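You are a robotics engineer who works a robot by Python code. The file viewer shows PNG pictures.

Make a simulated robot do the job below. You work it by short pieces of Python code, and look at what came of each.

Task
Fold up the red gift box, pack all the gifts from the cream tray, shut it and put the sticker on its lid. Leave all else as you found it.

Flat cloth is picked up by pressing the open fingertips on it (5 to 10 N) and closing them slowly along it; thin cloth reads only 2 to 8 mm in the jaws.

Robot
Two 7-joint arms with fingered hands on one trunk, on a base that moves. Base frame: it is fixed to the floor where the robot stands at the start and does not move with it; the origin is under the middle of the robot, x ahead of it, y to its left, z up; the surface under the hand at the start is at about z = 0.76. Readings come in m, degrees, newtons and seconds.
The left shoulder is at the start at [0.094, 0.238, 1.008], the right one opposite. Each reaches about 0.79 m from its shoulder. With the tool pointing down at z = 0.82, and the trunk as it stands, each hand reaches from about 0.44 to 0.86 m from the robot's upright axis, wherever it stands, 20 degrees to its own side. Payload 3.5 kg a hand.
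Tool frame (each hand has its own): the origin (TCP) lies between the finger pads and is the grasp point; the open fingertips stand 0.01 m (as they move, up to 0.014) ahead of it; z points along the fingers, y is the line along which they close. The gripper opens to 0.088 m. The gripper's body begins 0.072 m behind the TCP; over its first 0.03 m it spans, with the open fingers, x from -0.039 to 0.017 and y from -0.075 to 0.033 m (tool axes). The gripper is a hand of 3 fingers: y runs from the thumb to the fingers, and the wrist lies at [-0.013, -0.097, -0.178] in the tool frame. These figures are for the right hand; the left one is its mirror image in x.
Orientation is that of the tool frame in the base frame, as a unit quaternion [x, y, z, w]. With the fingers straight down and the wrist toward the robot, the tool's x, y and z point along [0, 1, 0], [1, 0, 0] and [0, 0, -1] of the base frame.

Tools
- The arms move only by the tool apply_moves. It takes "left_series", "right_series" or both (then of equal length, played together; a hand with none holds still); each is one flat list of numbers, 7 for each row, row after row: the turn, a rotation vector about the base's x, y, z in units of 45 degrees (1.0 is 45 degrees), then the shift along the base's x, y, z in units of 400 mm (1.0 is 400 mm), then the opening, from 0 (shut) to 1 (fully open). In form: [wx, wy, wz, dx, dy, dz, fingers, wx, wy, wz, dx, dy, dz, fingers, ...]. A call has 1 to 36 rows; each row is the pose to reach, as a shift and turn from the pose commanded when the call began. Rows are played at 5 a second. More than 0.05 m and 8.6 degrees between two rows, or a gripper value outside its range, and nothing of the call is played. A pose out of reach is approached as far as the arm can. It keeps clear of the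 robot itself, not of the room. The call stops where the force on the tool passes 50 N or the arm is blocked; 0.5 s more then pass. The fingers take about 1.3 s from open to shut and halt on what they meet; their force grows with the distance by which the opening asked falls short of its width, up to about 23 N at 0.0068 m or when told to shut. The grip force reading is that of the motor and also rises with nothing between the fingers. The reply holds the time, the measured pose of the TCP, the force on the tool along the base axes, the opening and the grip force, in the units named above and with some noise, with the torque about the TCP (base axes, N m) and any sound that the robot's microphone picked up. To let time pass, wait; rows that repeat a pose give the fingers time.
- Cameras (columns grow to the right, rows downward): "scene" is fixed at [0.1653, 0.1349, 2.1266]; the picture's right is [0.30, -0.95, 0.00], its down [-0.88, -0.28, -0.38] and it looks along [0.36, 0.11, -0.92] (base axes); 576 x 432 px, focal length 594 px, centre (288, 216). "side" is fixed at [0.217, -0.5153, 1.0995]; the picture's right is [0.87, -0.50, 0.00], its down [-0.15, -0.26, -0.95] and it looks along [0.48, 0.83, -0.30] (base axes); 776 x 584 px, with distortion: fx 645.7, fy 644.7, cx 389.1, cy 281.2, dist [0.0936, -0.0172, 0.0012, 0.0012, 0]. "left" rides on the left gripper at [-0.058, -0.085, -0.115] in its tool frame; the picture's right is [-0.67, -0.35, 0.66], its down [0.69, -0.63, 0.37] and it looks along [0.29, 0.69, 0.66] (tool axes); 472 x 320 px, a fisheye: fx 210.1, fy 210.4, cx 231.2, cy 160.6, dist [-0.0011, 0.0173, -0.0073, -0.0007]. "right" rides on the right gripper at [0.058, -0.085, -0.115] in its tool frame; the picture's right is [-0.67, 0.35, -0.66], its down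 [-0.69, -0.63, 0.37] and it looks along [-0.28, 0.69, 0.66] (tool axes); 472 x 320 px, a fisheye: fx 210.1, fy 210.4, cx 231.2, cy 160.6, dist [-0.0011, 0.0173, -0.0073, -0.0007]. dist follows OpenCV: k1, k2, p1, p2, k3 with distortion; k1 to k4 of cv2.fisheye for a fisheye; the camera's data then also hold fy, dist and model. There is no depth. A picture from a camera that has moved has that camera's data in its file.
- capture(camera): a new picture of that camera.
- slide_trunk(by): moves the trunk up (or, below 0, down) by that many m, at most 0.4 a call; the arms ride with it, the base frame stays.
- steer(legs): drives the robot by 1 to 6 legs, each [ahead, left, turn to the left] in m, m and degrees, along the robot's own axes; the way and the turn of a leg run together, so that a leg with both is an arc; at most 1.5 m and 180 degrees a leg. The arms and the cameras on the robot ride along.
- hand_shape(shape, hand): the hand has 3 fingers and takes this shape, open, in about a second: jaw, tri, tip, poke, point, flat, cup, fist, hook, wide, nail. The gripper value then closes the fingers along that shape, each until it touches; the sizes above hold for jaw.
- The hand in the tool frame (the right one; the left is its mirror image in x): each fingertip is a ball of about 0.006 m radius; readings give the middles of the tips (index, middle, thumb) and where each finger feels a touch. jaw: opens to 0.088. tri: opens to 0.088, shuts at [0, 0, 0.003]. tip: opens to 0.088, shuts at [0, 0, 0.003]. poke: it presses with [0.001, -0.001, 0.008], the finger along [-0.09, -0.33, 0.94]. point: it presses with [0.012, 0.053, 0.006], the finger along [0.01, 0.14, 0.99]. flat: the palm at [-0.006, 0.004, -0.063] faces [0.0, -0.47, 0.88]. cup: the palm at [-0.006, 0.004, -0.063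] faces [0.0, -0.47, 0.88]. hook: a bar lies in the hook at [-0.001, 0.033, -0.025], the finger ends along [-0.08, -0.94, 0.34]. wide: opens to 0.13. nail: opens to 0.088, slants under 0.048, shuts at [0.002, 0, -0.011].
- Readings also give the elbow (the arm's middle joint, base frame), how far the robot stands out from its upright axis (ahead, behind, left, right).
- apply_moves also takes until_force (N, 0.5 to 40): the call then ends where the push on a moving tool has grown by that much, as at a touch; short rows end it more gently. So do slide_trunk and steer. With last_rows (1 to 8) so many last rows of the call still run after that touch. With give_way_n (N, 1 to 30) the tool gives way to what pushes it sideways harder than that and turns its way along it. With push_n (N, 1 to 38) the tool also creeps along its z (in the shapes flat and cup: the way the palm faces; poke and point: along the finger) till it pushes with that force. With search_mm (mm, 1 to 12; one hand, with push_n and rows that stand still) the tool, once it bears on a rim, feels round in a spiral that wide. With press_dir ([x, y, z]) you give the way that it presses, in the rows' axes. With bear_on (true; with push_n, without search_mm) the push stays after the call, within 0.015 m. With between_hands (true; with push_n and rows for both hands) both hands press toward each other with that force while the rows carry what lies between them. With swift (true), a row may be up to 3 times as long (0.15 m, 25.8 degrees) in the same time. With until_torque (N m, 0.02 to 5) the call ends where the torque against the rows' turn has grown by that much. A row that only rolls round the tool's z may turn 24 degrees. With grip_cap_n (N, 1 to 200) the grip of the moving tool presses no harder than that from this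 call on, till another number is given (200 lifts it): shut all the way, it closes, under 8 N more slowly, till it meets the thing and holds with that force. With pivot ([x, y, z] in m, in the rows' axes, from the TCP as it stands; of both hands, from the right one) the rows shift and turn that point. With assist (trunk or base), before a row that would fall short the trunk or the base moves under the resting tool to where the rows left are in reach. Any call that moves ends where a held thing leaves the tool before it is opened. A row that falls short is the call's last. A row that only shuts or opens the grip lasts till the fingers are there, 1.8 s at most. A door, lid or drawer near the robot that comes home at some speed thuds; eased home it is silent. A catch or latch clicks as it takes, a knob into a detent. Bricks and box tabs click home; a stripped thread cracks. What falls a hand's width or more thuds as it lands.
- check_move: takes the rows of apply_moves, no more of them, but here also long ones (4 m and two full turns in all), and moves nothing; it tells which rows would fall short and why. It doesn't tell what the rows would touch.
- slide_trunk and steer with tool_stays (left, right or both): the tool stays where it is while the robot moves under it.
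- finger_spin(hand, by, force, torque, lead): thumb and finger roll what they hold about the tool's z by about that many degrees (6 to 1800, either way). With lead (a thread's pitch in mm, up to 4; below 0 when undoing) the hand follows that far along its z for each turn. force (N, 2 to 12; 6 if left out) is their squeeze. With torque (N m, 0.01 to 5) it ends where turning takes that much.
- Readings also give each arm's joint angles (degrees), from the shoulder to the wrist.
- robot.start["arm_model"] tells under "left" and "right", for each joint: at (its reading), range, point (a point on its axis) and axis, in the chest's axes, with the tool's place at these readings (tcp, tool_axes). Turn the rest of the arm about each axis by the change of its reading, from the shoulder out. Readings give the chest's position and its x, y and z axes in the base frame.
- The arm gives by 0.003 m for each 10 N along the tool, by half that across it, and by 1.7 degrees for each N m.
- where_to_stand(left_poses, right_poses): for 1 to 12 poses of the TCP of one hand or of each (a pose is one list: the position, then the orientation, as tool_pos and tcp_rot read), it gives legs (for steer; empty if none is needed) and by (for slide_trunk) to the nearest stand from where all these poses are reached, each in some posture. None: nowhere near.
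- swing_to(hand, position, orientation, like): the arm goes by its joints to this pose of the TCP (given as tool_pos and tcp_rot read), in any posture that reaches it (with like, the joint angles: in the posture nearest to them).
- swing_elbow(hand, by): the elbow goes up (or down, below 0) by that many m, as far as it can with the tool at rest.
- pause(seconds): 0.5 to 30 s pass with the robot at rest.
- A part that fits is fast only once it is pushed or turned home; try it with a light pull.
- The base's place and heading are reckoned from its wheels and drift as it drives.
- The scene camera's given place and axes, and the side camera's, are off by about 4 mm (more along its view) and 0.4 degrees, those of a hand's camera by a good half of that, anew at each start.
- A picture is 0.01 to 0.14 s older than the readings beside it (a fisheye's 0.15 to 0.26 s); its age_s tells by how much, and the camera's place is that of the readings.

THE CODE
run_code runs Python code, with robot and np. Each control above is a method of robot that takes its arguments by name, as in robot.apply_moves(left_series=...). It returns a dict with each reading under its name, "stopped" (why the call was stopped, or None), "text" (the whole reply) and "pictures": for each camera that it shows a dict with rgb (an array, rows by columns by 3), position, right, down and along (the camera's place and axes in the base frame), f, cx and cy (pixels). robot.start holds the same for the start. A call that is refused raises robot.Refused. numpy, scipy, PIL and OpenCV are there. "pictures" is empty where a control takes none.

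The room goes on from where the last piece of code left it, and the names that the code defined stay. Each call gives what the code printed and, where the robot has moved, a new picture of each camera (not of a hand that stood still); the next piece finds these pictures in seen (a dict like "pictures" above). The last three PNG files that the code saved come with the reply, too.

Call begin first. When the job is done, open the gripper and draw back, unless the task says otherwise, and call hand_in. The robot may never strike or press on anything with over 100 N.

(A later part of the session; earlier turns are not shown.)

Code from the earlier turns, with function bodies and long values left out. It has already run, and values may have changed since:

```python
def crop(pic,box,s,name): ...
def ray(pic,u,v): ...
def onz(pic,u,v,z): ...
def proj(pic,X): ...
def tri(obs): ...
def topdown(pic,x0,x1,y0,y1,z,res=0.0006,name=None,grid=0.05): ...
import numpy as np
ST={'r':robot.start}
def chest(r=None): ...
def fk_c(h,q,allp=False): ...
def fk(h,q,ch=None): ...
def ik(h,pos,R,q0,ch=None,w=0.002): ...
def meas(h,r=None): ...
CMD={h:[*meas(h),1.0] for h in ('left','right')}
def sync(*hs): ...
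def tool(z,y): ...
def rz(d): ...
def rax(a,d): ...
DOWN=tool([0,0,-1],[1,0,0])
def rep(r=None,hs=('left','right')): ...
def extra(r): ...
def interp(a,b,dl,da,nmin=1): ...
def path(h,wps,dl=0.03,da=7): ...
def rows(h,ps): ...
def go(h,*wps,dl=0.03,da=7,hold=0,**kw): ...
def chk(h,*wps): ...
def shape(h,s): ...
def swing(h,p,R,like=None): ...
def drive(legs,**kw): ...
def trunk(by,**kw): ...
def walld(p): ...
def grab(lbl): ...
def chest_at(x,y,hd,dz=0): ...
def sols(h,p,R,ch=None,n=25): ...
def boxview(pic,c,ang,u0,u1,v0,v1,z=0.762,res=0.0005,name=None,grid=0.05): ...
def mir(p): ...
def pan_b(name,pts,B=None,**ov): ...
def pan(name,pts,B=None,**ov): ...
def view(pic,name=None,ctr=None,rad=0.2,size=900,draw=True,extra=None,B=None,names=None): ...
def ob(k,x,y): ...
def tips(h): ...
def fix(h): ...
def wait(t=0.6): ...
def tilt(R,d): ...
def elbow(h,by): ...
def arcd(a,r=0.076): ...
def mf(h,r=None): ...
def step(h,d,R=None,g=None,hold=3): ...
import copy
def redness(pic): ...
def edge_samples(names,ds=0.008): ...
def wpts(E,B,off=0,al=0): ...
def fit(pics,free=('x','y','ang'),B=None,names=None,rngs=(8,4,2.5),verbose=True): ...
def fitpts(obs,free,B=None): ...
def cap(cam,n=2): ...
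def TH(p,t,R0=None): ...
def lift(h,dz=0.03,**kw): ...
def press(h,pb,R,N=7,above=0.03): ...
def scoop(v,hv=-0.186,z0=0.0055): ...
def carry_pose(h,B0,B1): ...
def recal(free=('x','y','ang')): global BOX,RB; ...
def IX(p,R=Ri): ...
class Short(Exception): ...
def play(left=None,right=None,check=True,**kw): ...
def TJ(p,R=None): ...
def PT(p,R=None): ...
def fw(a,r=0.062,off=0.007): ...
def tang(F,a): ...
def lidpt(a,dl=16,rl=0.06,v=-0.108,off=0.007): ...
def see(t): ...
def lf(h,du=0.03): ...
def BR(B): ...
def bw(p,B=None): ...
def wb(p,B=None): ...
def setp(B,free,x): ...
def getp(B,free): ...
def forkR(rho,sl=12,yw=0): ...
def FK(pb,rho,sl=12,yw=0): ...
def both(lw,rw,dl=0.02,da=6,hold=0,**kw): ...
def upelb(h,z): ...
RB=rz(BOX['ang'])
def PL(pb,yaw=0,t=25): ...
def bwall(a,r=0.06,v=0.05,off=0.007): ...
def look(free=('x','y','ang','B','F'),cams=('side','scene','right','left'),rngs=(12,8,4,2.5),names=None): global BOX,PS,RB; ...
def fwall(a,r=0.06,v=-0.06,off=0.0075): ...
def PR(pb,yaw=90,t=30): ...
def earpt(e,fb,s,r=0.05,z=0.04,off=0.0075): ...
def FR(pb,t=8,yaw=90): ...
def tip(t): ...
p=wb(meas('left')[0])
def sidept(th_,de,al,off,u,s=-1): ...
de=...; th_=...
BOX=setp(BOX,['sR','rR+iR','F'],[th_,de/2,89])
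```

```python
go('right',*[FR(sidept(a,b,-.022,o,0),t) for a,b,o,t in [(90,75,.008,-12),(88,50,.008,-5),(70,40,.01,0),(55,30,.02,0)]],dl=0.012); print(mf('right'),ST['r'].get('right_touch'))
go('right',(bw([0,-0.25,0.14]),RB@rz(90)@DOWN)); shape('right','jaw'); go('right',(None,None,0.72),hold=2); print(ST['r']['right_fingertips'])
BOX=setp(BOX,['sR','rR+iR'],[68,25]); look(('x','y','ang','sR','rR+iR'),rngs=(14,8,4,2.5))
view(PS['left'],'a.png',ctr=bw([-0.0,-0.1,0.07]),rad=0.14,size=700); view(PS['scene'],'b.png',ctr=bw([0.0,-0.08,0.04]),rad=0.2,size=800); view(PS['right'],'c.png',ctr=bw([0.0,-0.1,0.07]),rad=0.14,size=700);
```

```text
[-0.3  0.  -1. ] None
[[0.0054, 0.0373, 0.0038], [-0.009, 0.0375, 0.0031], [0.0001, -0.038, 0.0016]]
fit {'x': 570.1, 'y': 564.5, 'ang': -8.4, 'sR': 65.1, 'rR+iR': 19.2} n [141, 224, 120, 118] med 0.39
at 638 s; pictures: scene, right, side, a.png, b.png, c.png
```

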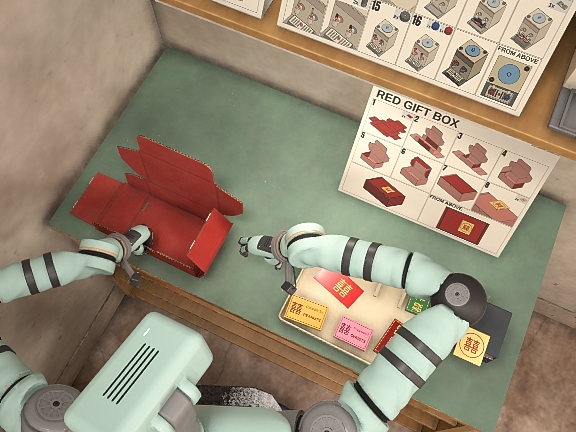

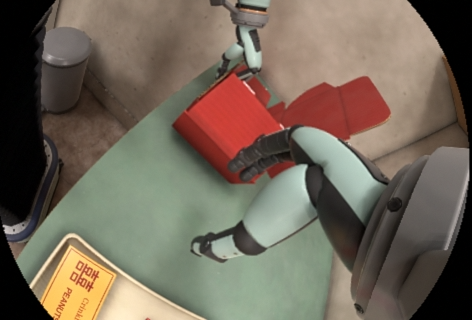

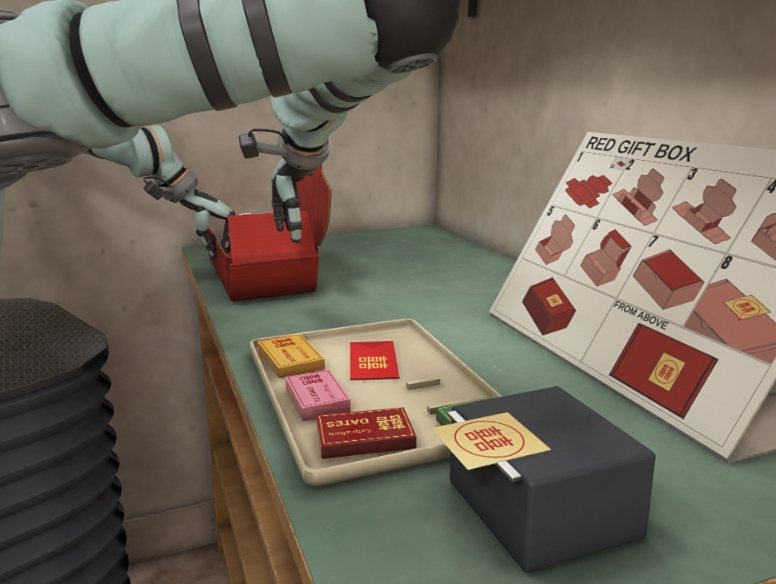

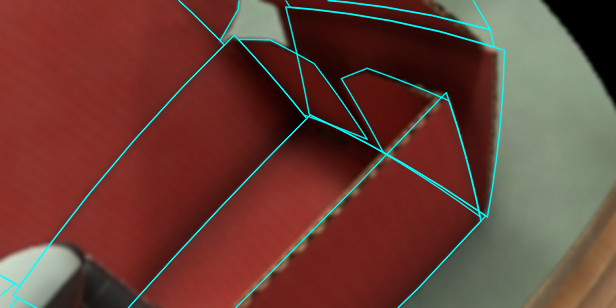

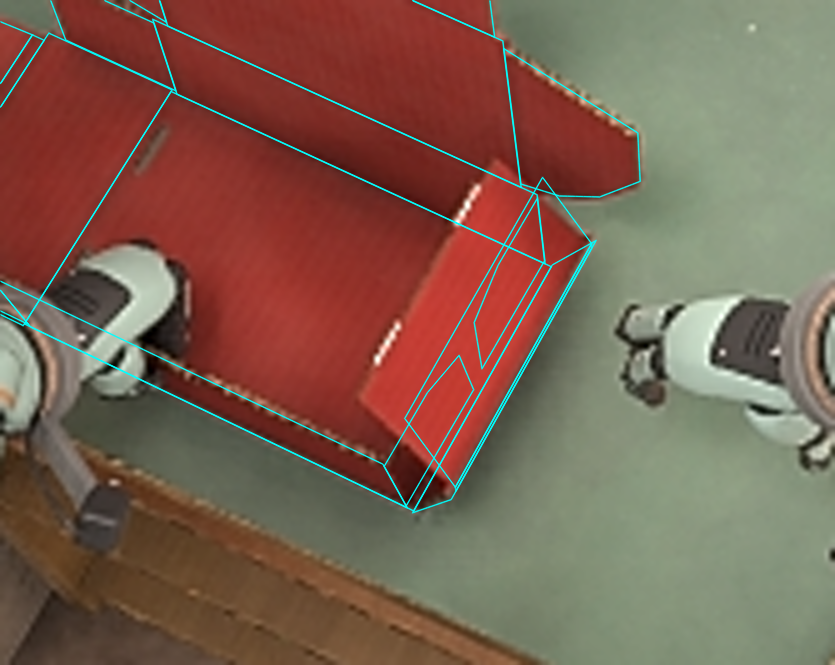

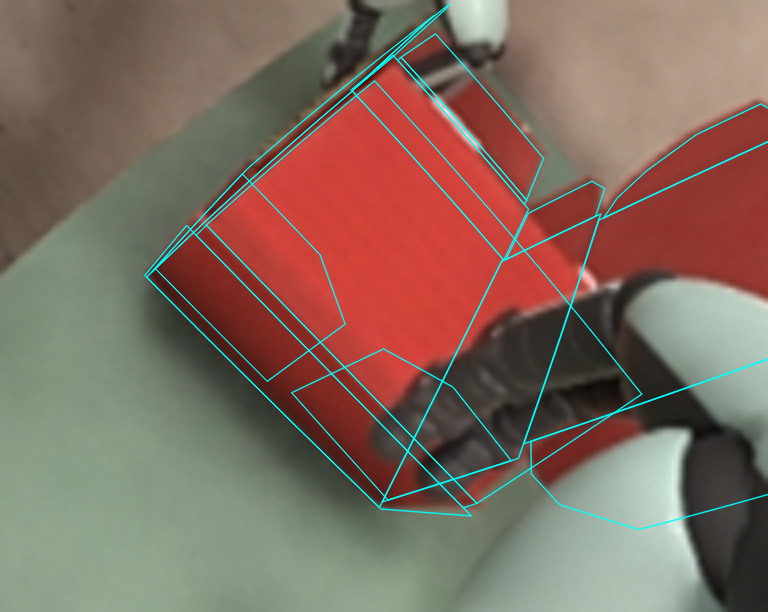

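```python
Rj=RB@rz(90)@DOWN
def jawroll(th_,de,off=0.0075,s=-1,R=None,al=-0.023):
    R=Rj if R is None else R
    F=sidept(th_,de,al,off,0.0,s); Fs=0.109-s*F[1]
    gap=0.076 if de<=100 else min(0.076,Fs+0.0085)
    c=F.copy(); c[1]=s*(0.109-(Fs-gap/2)); c[2]+=0.003
    return (bw(c),R,(gap-0.012)/0.088)
go('right',jawroll(60,58,0.025),dl=0.015); fix('right')
for th_,de in [(68,62),(80,62),(90,66),(90,85),(90,100),(90,118),(90,135),(90,150)]:
    go('right',jawroll(th_,de),dl=0.007,hold=3); F=mf('right')@RB; print(th_,de,F.round(2),ST['r']['right_opening'],ST['r'].get('right_touch'),(mf('left')@RB).round(1)); 
    if np.linalg.norm(F)>6: break
view(cap('left',3),'a.png',ctr=bw([-0.02,-0.08,0.05]),rad=0.1,size=800,draw=False)
view(cap('scene',3),'b.png',ctr=bw([-0.0,-0.08,0.05]),rad=0.14,size=800,draw=False)
view(cap('right',3),'c.png',ctr=bw([-0.02,-0.08,0.05]),rad=0.1,size=800,draw=False);
```

```text
68 62 [-0.03  0.11  0.16] 0.062 None [0.1 0.8 9.2]
80 62 [ 0.05 -0.42  0.29] 0.0619 [[0.0094, 0.0407, 0.0091], None, None] [0.6 1.8 7.5]
90 66 [ 0.32 -0.32  0.68] 0.0624 [[0.0084, 0.0407, 0.0089], None, None] [0.3 2.3 7.7]
90 85 [ 0.13 -0.    1.12] 0.0628 [None, [-0.0071, 0.0381, 0.0099], None] [0.4 2.  7.2]
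90 100 [-0.26 -0.34  1.63] 0.0625 [None, [-0.0088, 0.0389, 0.0099], None] [1.  2.1 7.6]
90 118 [ 0.05 -2.03  3.26] 0.0469 [[0.0046, 0.0286, 0.0082], [-0.0098, 0.0315, 0.0092], [0.0, -0.0244, 0.0023]] [-0.5  3.2  8.3]
90 135 [-0.55  0.66  1.9 ] 0.0443 [None, [-0.01, 0.0266, 0.0103], None] [0.  2.5 7.6]
90 150 [-0.39 -0.84  2.39] 0.0318 [[0.0052, 0.0177, 0.0058], [-0.0086, 0.0171, 0.0052], [0.0, -0.0159, 0.0022]] [0.1 2.2 7.2]
at 655 s; pictures: scene, right, side, a.png, b.png, c.png
```

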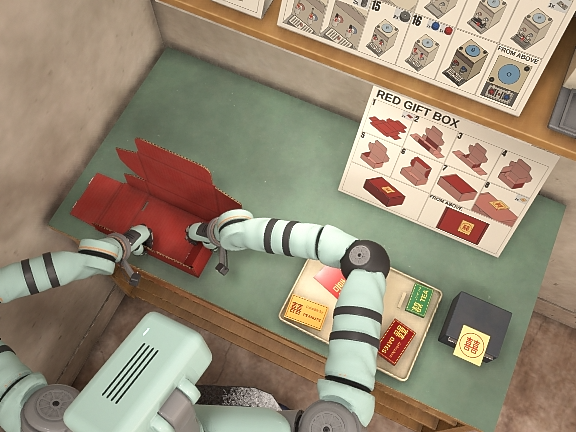

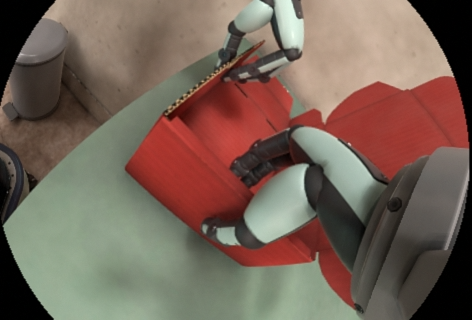

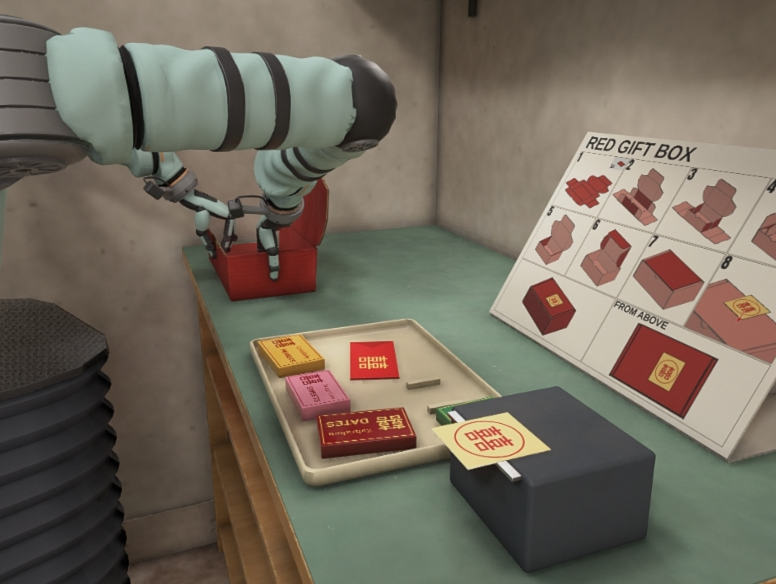

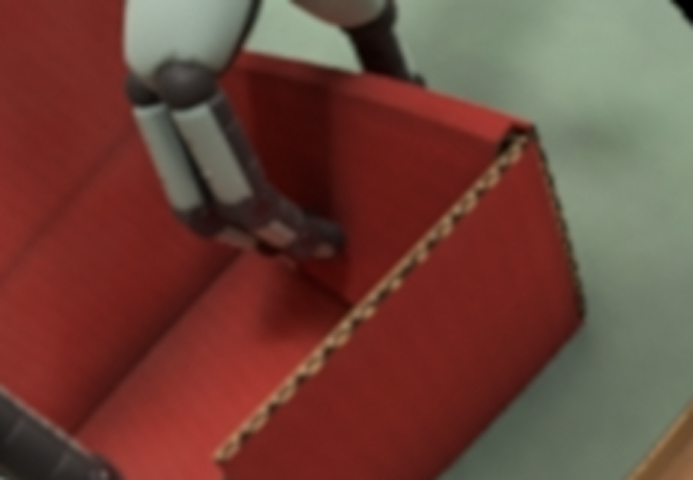

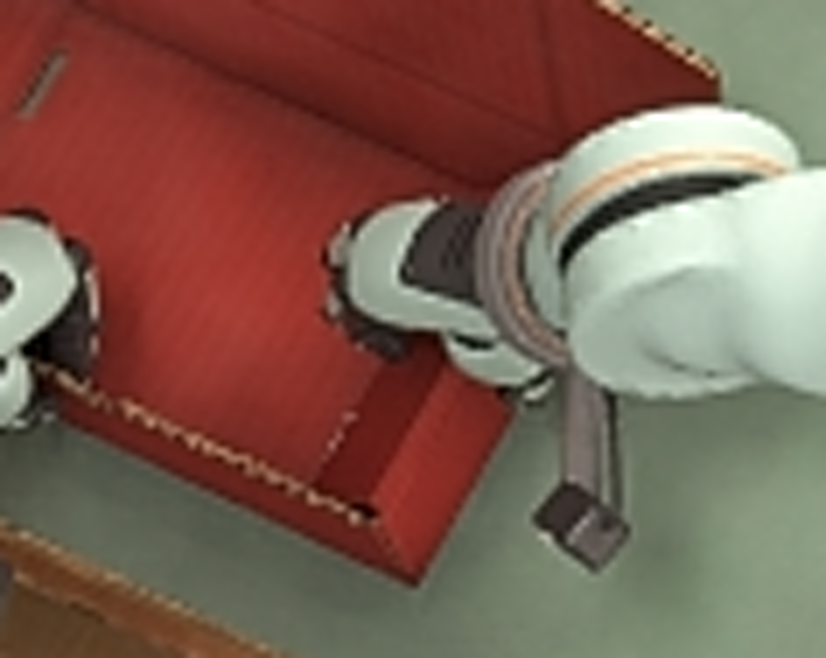

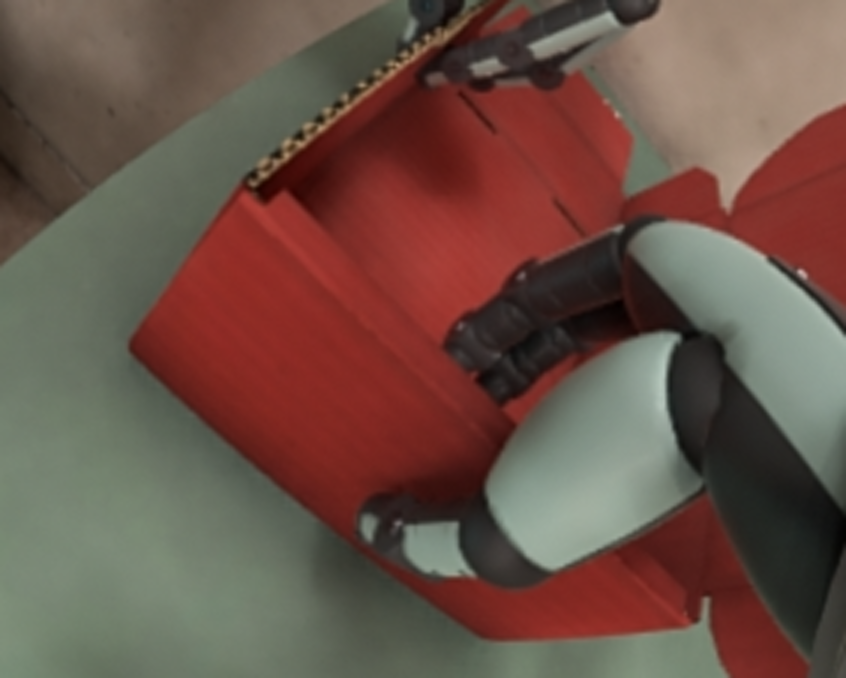

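```python
def snd(r):
    for l in r['text'].split('\n'):
        if 'sound' in l or 'click' in l or 'thud' in l or 'heard' in l: print('  SOUND:',l)
for th_,de in [(90,161),(90,171),(90,180)]:
    p,R,g=jawroll(th_,de); p=p+RB@[0,-0.0008,0]+[0,0,0.002*(de>165)]
    r=go('right',(p,R,g),dl=0.005,hold=3); snd(r); F=mf('right')@RB; print(th_,de,round(g*0.088,4),F.round(2),ST['r']['right_opening'],ST['r']['right_finger_force'],ST['r'].get('right_touch'),(mf('left')@RB).round(1)); 
r=go('right',(None,None,0.0),hold=4); snd(r); rep(hs=['right']); print(wb(tips('right')).round(4))
view(cap('left',3),'a.png',ctr=bw([-0.02,-0.08,0.05]),rad=0.1,size=800,draw=False)
view(cap('right',3),'c.png',ctr=bw([-0.02,-0.08,0.05]),rad=0.1,size=800,draw=False);
```

```text
90 161 0.0274 [ 0.27 -1.5   3.87] 0.0263 1.5 [[0.005, 0.014, 0.0052], [-0.0089, 0.0136, 0.0047], [0.0009, -0.0118, 0.0021]] [-0.1  2.9  7.4]
90 171 0.019 [-0.45  2.23  2.67] 0.021 7.1 [[0.0046, 0.0121, 0.0044], [-0.0094, 0.0117, 0.0045], [0.0008, -0.0092, 0.0018]] [0.2 0.7 7. ]
90 180 0.011 [-0.83  3.68  4.21] 0.0179 23.3 [[0.0066, 0.0086, 0.0024], [-0.0097, 0.0079, 0.0015], [-0.0003, -0.0053, 0.0002]] [ 0.7 -0.8  7.8]
R [0.5535, 0.4589, 0.7894] F [1.7, 0.6, 4.4] op 0.0102 g 22.7 elb [0.53, 0.09, 1.07] q [98, 38, -93, 94, 87, -38, 26]
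  | left_mean force: [0.07, 0.48, 7.97]
  | left_still pressing with: 8
  | left_touch: [[-0.0053, -0.0012, 0.0036], [0.0092, -0.001, 0.0031], [-0.0012, -0.0037, 0.0017]]
  | right_mean force: [0.82, -0.62, 3.49]
  | right_touch: [[0.0083, 0.0058, 0.002], [-0.01, 0.0059, 0.001], [0.0008, -0.0042, 0.0009]]
  | right joints allow a turn about the tool's z of: [0.0, 0.0]
[[-0.0103 -0.0995  0.0267]
 [ 0.0089 -0.0978  0.0273]
 [-0.0019 -0.1133  0.0278]]
at 660 s; pictures: scene, right, side, a.png, c.png
```

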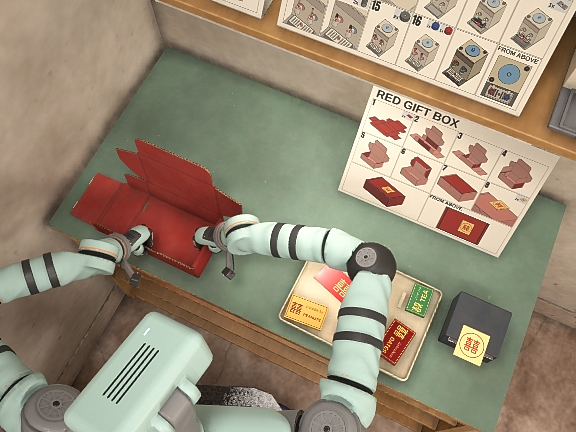

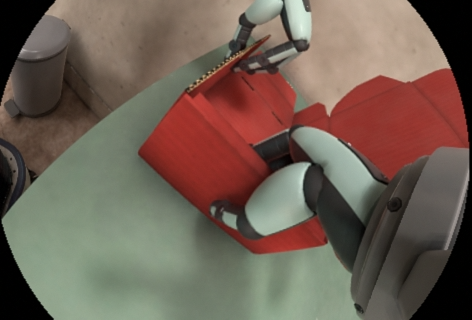

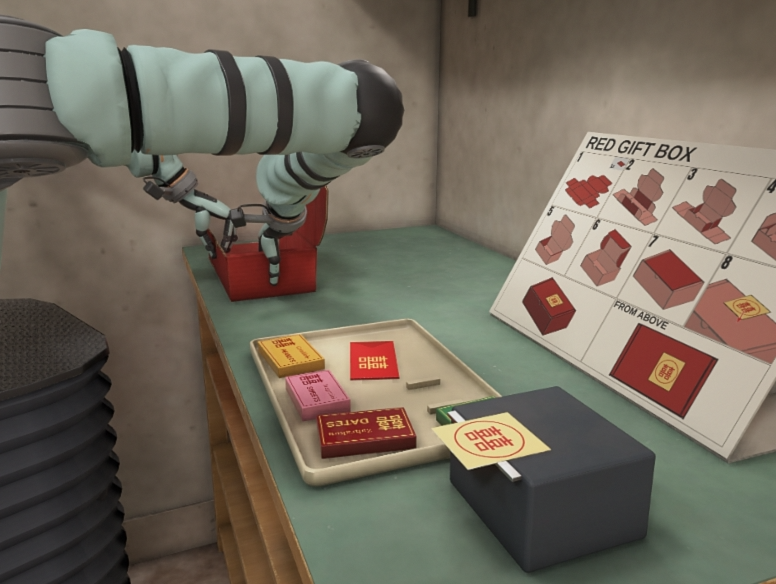

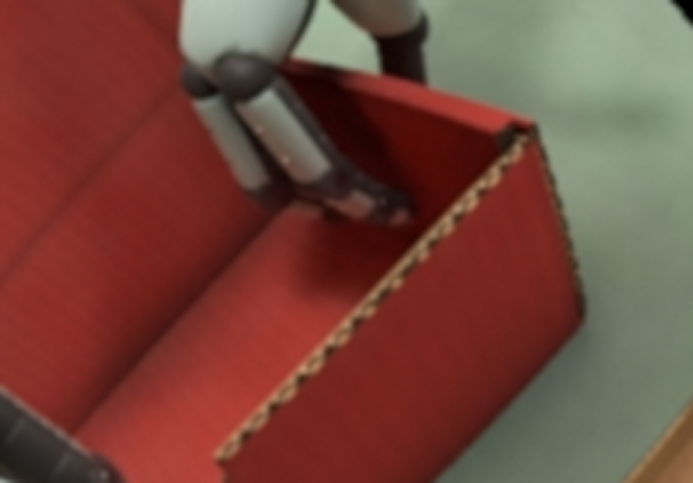

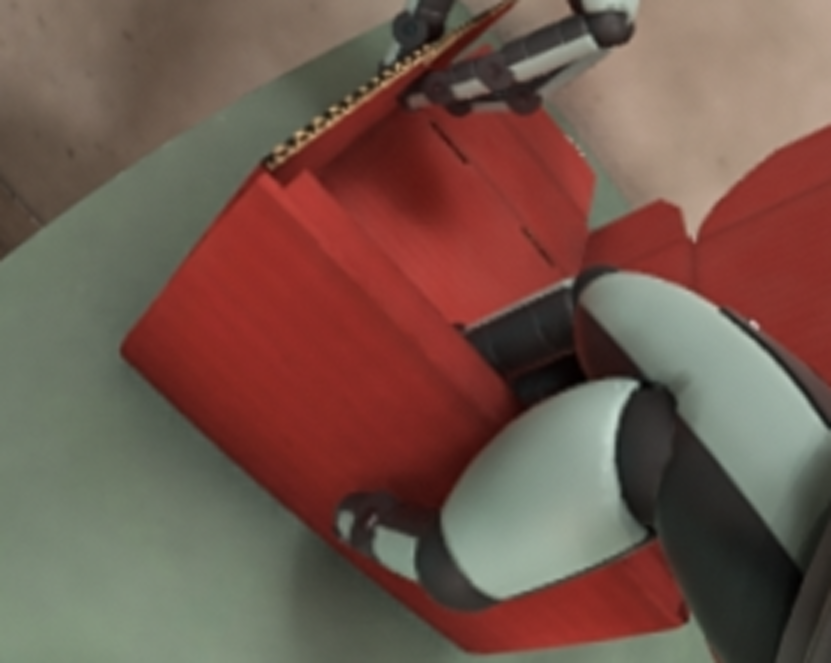

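```python
print(ST['r']['text'][-700:])
_am=robot.apply_moves
KNOWN=('mean force','still pressing','_touch','joints allow')
def snd(r):
    for l in r['text'].split('\n'):
        k=l.split(':')[0]
        if k not in robot.start and not l.startswith('at ') and l.strip() and not any(x in k for x in KNOWN) and not l.startswith('stopped in'): print('  NOTE:',l)
_play=play
def play(*a,**k):
    r=_play(*a,**k); snd(r); return r
for g in (0.16,0.24,0.4):
    r=go('right',(None,None,g),hold=3); print(g,ST['r']['right_opening'],ST['r']['right_finger_force'],mf('right'),ST['r'].get('right_touch'))
view(cap('left',3),'a.png',ctr=bw([-0.02,-0.08,0.05]),rad=0.1,size=800,draw=False)
view(cap('scene',3),'b.png',ctr=bw([-0.0,-0.08,0.05]),rad=0.14,size=800,draw=False);
```

```text
t: [0.01, -0.01, -0.05]
right_opening: 0.0102
right_finger_force: 22.7
right_shape: jaw
right_fingertips: [[0.0092, 0.0074, 0.0017], [-0.01, 0.0091, 0.0011], [0.0009, -0.0064, 0.0006]]
right_touch: [[0.0083, 0.0058, 0.002], [-0.01, 0.0059, 0.001], [0.0008, -0.0042, 0.0009]]
right_joint angles: [97.5, 37.9, -93.2, 93.5, 87.4, -38.0, 26.5]
right_elbow: [0.5268, 0.0941, 1.0722]
right joints allow a turn about the tool's z of: [0.0, 0.0]
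trunk travel left (down, up): [-0.157, 0.297]
robot x, y, heading: [0.068, 0.28, 15.2]
stands out: [0.554, 0.248, 0.549, 0.367]
chest position: [0.1051, 0.2892, 1.0744]
chest axes: [[0.9387, 0.2529, -0.2342], [-0.2602, 0.9656, -0.0004], [0.2261, 0.0614, 0.9722]]
0.16 0.0161 0.0 [-0.58 -0.07  0.3 ] [[0.0035, 0.0059, 0.0028], [-0.0085, 0.0061, 0.0017], [0.0011, -0.0046, 0.0013]]
0.24 0.0197 0.1 [-0.04  0.2   0.14] None
0.4 0.0336 0.0 [-0.02 -0.14 -0.27] None
at 665 s; pictures: scene, right, side, a.png, b.png
```

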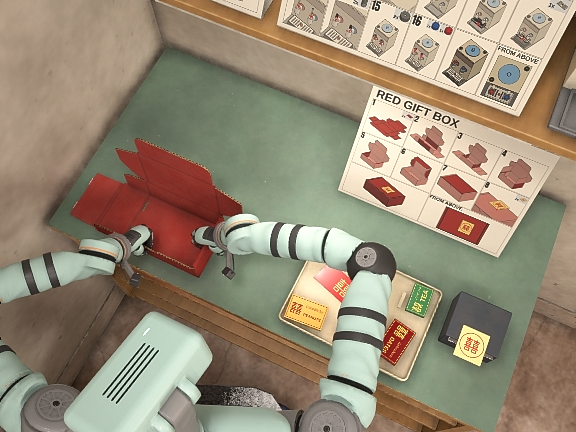

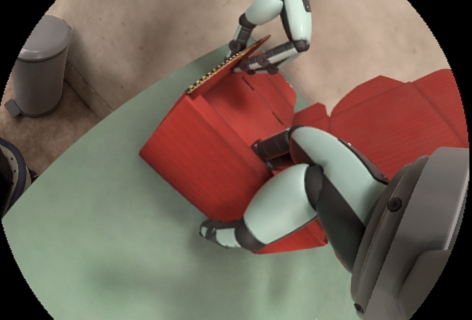

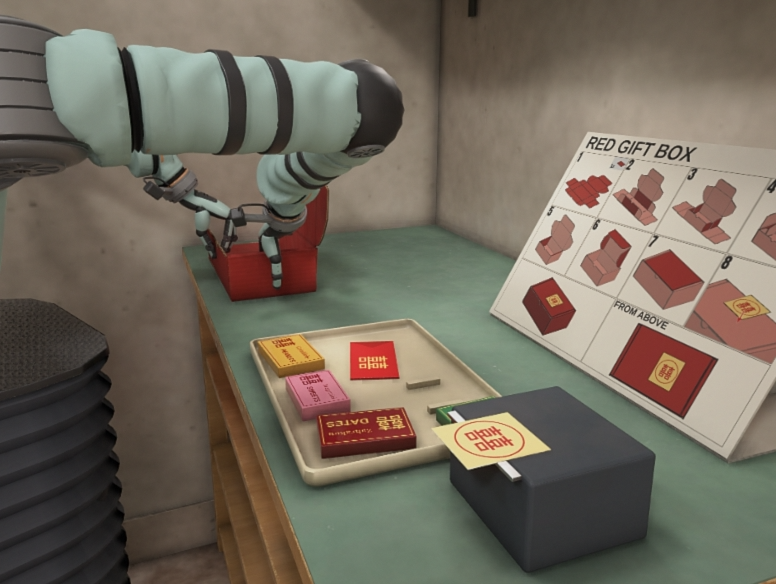

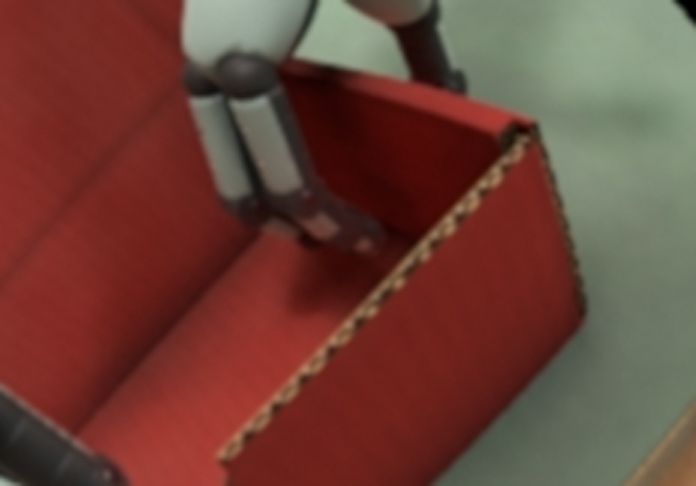

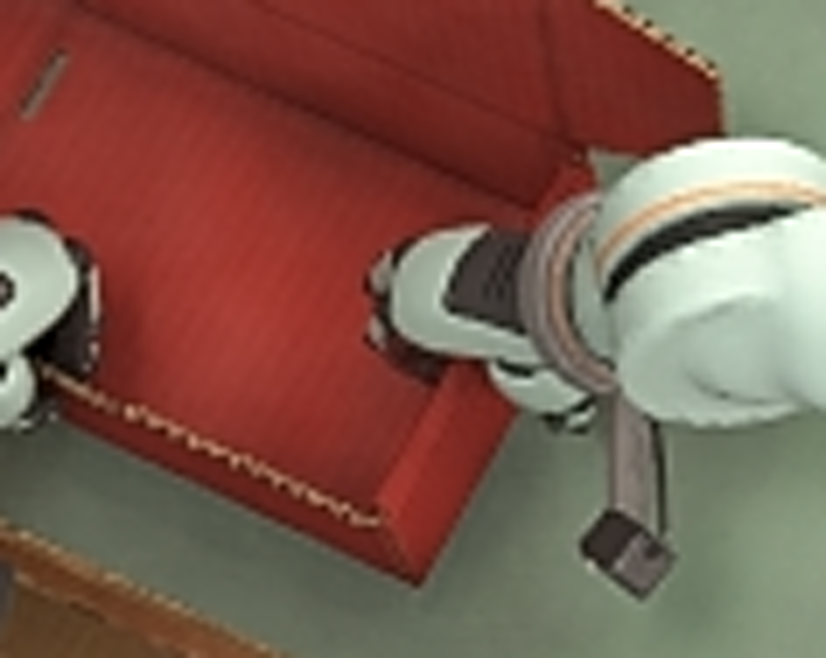

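```python
BOX=setp(BOX,['sR','rR+iR','eFR','eBR','F','B'],[90,90,90,90,89,88])
lift('right',0.08); go('right',(bw([-0.02,-0.30,0.17]),RB@rz(70)@DOWN)); go('right',([0.50,0.08,0.97],rz(45)@DOWN))
look(('x','y','ang','B'),rngs=(6,4,2.5)); view(PS['side'],'a.png',ctr=bw([-0.0,-0.05,0.07]),rad=0.16,size=700)
sync('left'); go('left',(CMD['left'][0]+[0,0,0.003],))
B1=setp(BOX,['x','y','ang'],[620,430,45]); B0=copy.deepcopy(BOX)
ps=[carry_pose('left',B0,setp(B0,['x','y','ang'],getp(B0,['x','y','ang'])*(1-s)+getp(B1,['x','y','ang'])*s))+(0.0,) for s in np.linspace(0,1,25)[1:]]
play(left=ps+[ps[-1]]*2); rep()
BOX=B1; look(('x','y','ang','B'),rngs=(14,8,4,2.5)); view(PS['scene'],'b.png',ctr=bw([0.0,0.05,0.04]),rad=0.28,size=800);
```

```text
NOTE: heard: click, click
fit {'x': 570.0, 'y': 561.9, 'ang': -7.8, 'B': 86.0} n [168, 235, 149, 134] med 0.4
L [0.5525, 0.3971, 0.8082] F [-0.1, 1.6, 4.9] op 0.0 g 23.3 elb [0.39, 0.61, 1.03] q [92, 24, -80, 98, 95, -130, 168]
R [0.4981, 0.0796, 0.9681] F [0.2, 0.0, -0.7] op 0.0337 g 0.1 elb [0.26, -0.22, 1.08] q [156, 134, -130, 144, 112, -77, 36]
  | left_mean force: [-0.44, 1.08, 4.48]
  | left_touch: [[-0.0029, -0.0009, 0.0028], [0.0118, -0.0012, 0.0036], [-0.0004, -0.004, 0.0022]]
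  | right_mean force: [0.25, 0.25, -0.1]
  | left joints allow a turn about the tool's z of: [220.0, 0.0]
fit {'x': 620.5, 'y': 425.9, 'ang': 43.3, 'B': 85.7} n [167, 174, 207, 118] med 0.64
at 676 s; pictures: scene, right, left, side, a.png, b.png
```

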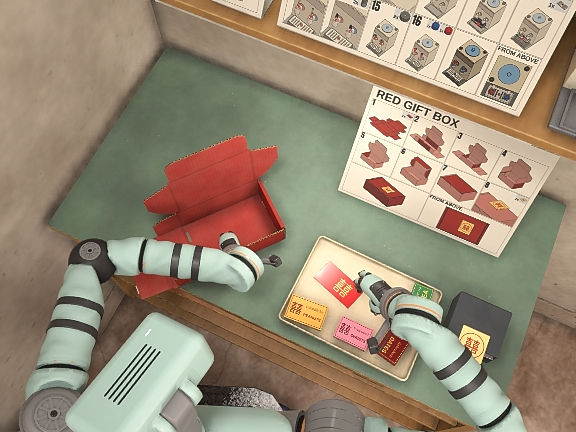

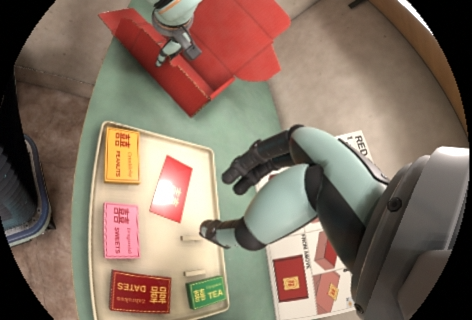

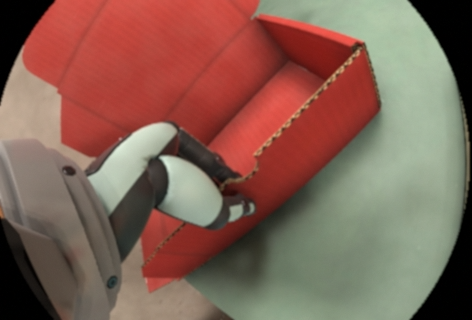

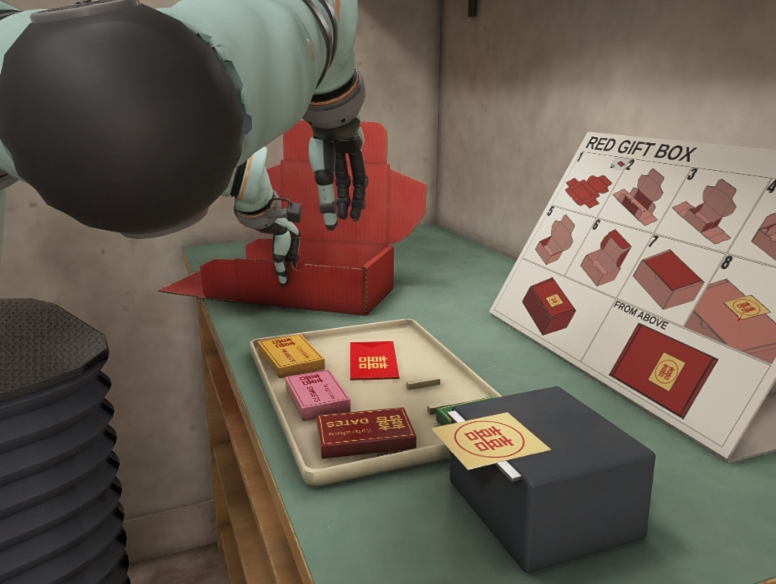

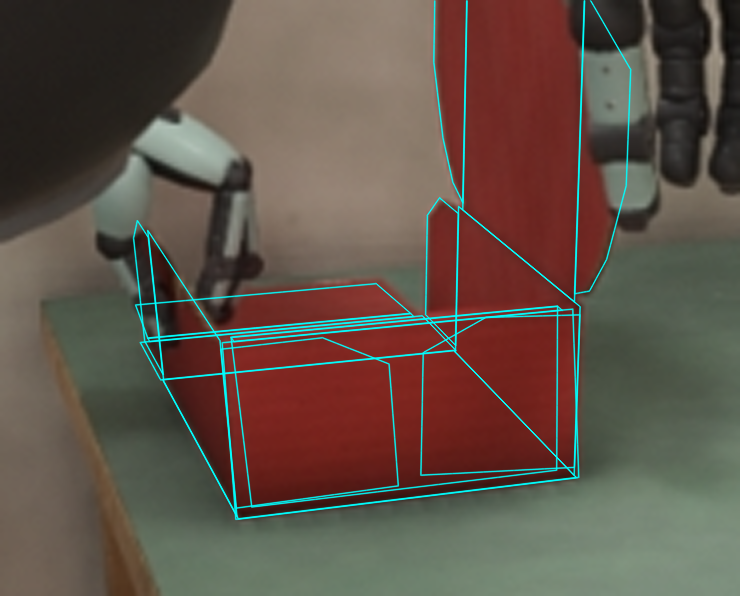

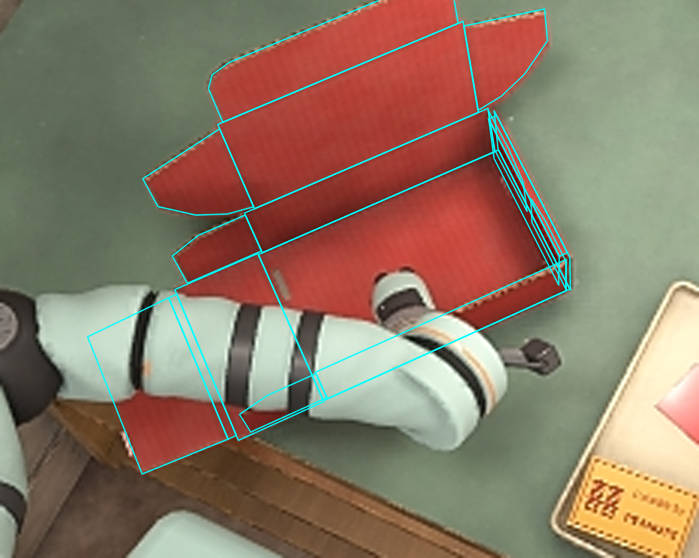

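```python
view(cap('left',4),'a.png',ctr=bw([0.0,-0.1,0.035]),rad=0.09,size=800,draw=False)
sync('left'); go('left',(None,None,0.4),hold=1); step('left',[0,0,0.08],hold=0)
go('left',(bw([-0.03,0.22,0.15]),RB@rz(-60)@DOWN)); rep()
Rh=tilt(RB@rz(45)@DOWN,-1.3)
swing('right',np.array([0.55,0.26,0.95]),rz(70)@DOWN,like=[88,65,-68,115,95,-60,42]); shape('right','jaw'); rep()
look(('x','y','ang','B','F'),rngs=(6,4,2.5))
view(PS['left'],'b.png',ctr=bw([0.0,0,0.04]),rad=0.18,size=800); view(PS['scene'],'c.png',ctr=bw([0.0,0.03,0.04]),rad=0.22,size=800,draw=False);
```

```text
L [0.4483, 0.5673, 0.9081] F [-1.4, 0.4, 0.2] op 0.034 g 0.1 elb [0.17, 0.83, 1.06] q [62, 79, -41, 136, 90, -79, 66]
R [0.4985, 0.0802, 0.9689] F [0.2, 0.9, -0.2] op 0.0337 g 0.1 elb [0.26, -0.22, 1.08] q [156, 134, -130, 144, 112, -77, 36]
  | left joints allow a turn about the tool's z of: [110.0, -60.0]
L [0.4488, 0.5682, 0.9085] F [-0.9, -0.5, 0.3] op 0.034 g 0.1 elb [0.17, 0.83, 1.06] q [62, 80, -40, 137, 90, -80, 66]
R [0.5494, 0.2604, 0.9495] F [-0.2, -0.7, 0.9] op 0.0863 g 0.0 elb [0.46, -0.12, 1.12] q [86, 80, -59, 126, 109, -65, 32]
fit {'x': 620.2, 'y': 424.6, 'ang': 43.4, 'B': 85.4, 'F': 89.9} n [163, 183, 161, 169] med 0.37
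at 686 s; pictures: scene, right, left, side, a.png, b.png, c.png
```

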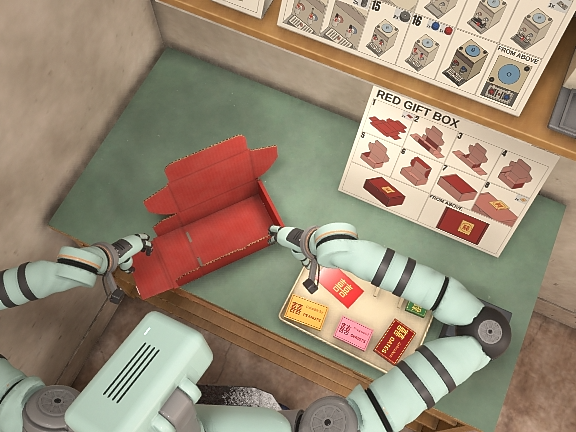

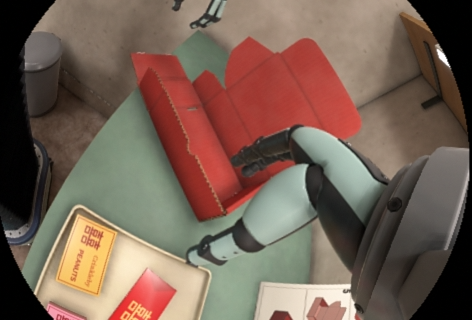

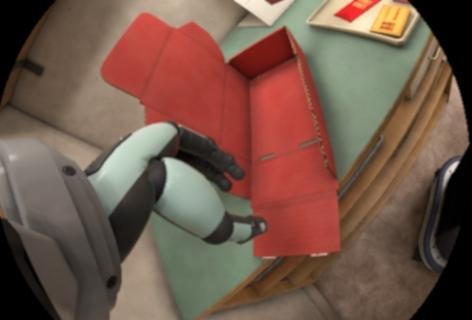

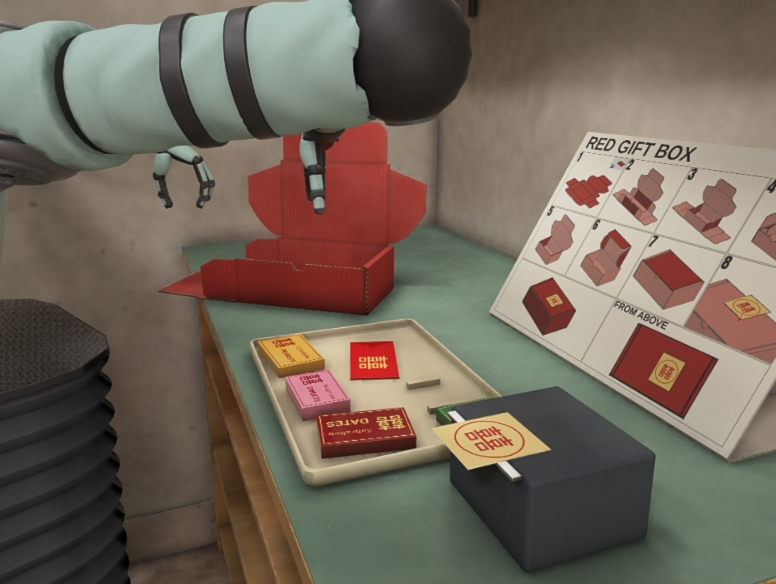

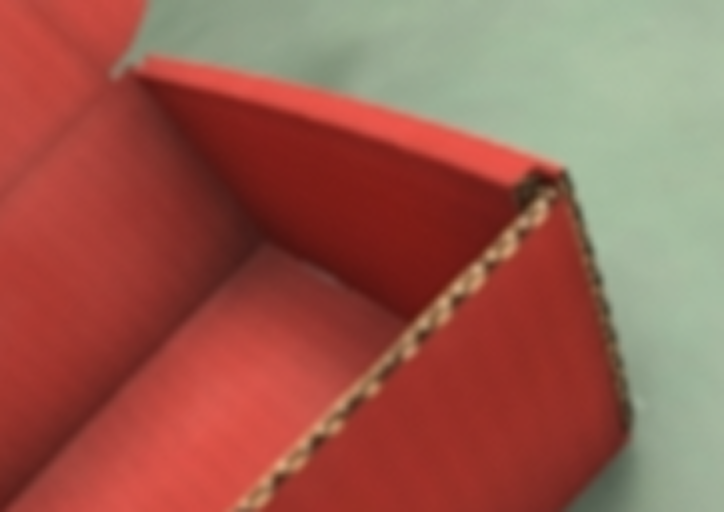

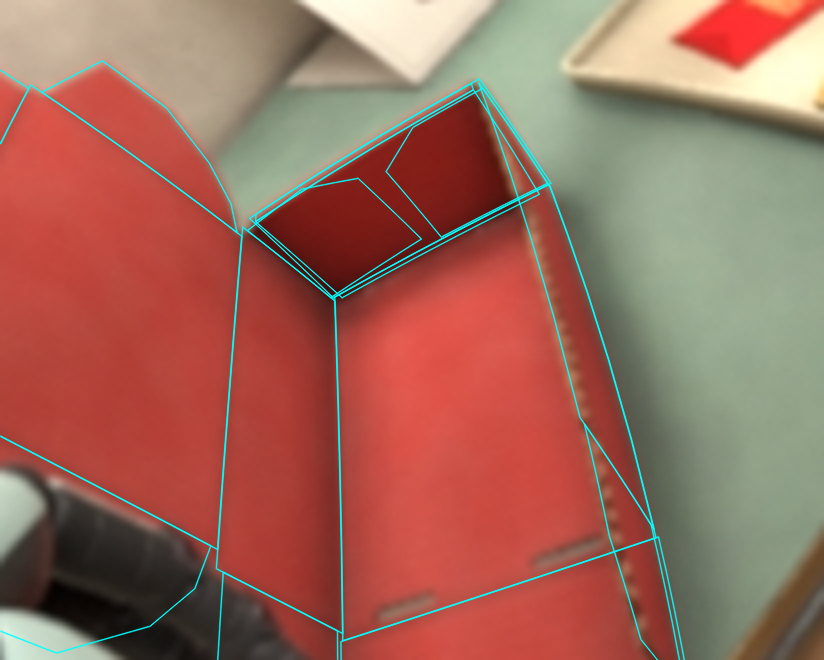

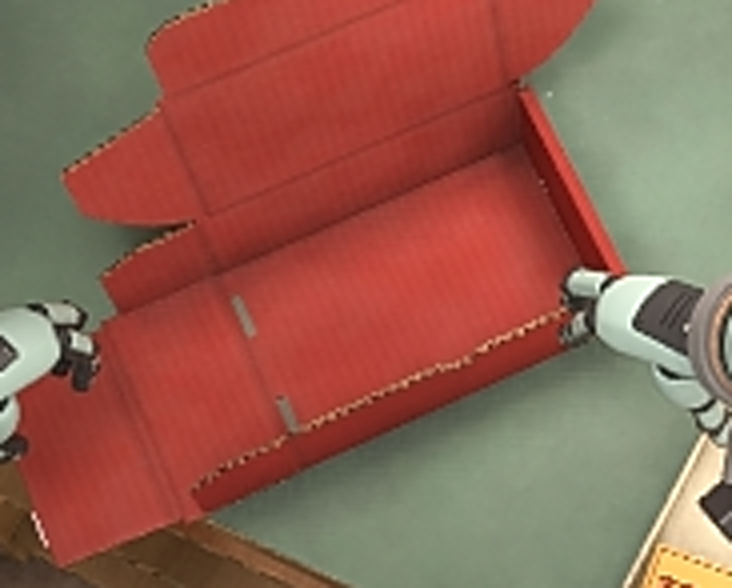

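```python
Rh=tilt(RB@rz(45)@DOWN,-1.3)
go('right',(bw([-0.003,-0.012,0.13]),Rh)); fix('right'); press('right',[-0.003,-0.012,0],Rh,9)
shape('left','point'); wait(); ipL=np.array(ST['r']['left_fingertips'][0])
go('left',PL([-0.06,0.19,0.12],-90,10)); go('left',PL([-0.088,0.159,0.10],-90,10),PL([-0.088,0.159,0.04],-90,10)); fix('left'); rep(hs=['left'])
for e in (10,30,50,70,90,105,119,131):
    go('left',PL(earpt(e,-1,1),-90,10+e*0.1),dl=0.008,hold=3); F=mf('left')@RB; print(e,F.round(2),wb(tips('left')[0]).round(4))
    if np.linalg.norm(F)>4.5: break
go('left',PL(earpt(100,-1,1),-90,22),PL(earpt(70,-1,1),-90,20),PL([0.0,0.205,0.05],-90,25),dl=0.012)
go('left',PL([0.09,0.205,0.04],-90,32)); go('left',PL([0.088,0.159,0.04],-90,32),dl=0.012); fix('left'); rep(hs=['left'])
for e in (10,30,50,70,90,105,118,131):
    go('left',PL(earpt(e,1,1,z=0.035),-90,32),dl=0.008,hold=3); F=mf('left')@RB; print(e,F.round(2),wb(tips('left')[0]).round(4))
    if np.linalg.norm(F)>4.5: break
go('left',PL(earpt(100,1,1,z=0.035),-90,32),PL(earpt(75,1,1,z=0.035),-90,32),PL([0.02,0.22,0.07],-90,15),dl=0.012)
BOX=setp(BOX,['eBL','eFL'],[90,90]); look(('x','y','ang','B'),rngs=(6,4,2.5))
view(PS['left'],'a.png',ctr=bw([0,0.1,0.04]),rad=0.13,size=700); view(PS['scene'],'c.png',ctr=bw([0.0,0.08,0.04]),rad=0.14,size=800,draw=False);view(PS['scene'],'b.png',ctr=bw([0.0,0.08,0.04]),rad=0.14,size=800);
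```

```text
right press [ 0.33 -1.42  7.66] [[0.029, 0.0247, 0.0103], [0.0394, 0.0167, 0.0098], [-0.0399, -0.0505, 0.0091]] [None, [-0.0083, 0.0523, 0.0091], [0.0001, -0.053, 0.0061]]
L [0.4201, 0.524, 0.7933] F [-0.5, 0.3, 0.1] op 0.0806 g 0.1 elb [0.13, 0.82, 0.98] q [36, 72, -40, 133, 76, -48, 15]
  | right_still pressing with: 9
  | right_touch: [-, [-0.0082, 0.0518, 0.0098], [0.0031, -0.0518, 0.007]]
  | left joints allow a turn about the tool's z of: [260.0, -110.0]
10 [-1.1   0.01  0.35] [-0.0691  0.154   0.0418]
30 [-1.47  0.14  0.04] [-0.0523  0.1524  0.0431]
50 [-0.91  0.67 -0.17] [-0.0359  0.1435  0.0423]
70 [-0.33  1.07 -0.21] [-0.0249  0.1292  0.0438]
90 [-0.06  0.59 -0.24] [-0.0195  0.1108  0.0433]
105 [0.02 0.7  0.33] [-0.0186  0.1017  0.0405]
119 [ 0.62  0.65 -0.03] [-0.0213  0.0854  0.0447]
131 [ 0.63  0.78 -0.05] [-0.0263  0.0783  0.0426]
L [0.5529, 0.6392, 0.7738] F [-0.1, -0.5, 0.7] op 0.0808 g 0.0 elb [0.15, 0.78, 0.9] q [34, 54, -24, 87, 132, -51, -58]
  | right_still pressing with: 9
  | right_touch: [-, [-0.0068, 0.0534, 0.0103], [0.0036, -0.051, 0.0075]]
  | left joints allow a turn about the tool's z of: [200.0, -30.0]
10 [0.72 0.13 0.12] [0.069  0.1563 0.0368]
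30 [ 1.57  0.64 -0.12] [0.0511 0.1518 0.0355]
50 [ 0.5   0.73 -0.04] [0.0357 0.143  0.0366]
70 [ 0.72  0.71 -0.01] [0.0252 0.1278 0.0365]
90 [-0.52  0.7  -0.01] [0.0202 0.1145 0.0356]
105 [-0.04  0.54  0.29] [0.018  0.098  0.0389]
118 [-0.36  0.58 -0.15] [0.0219 0.0878 0.0388]
131 [-0.33  0.68 -0.1 ] [0.0272 0.0743 0.0375]
fit {'x': 621.4, 'y': 426.0, 'ang': 43.4, 'B': 85.8} n [171, 189, 64, 52] med 0.63
at 738 s; pictures: scene, right, left, side, a.png, c.png, b.png
```

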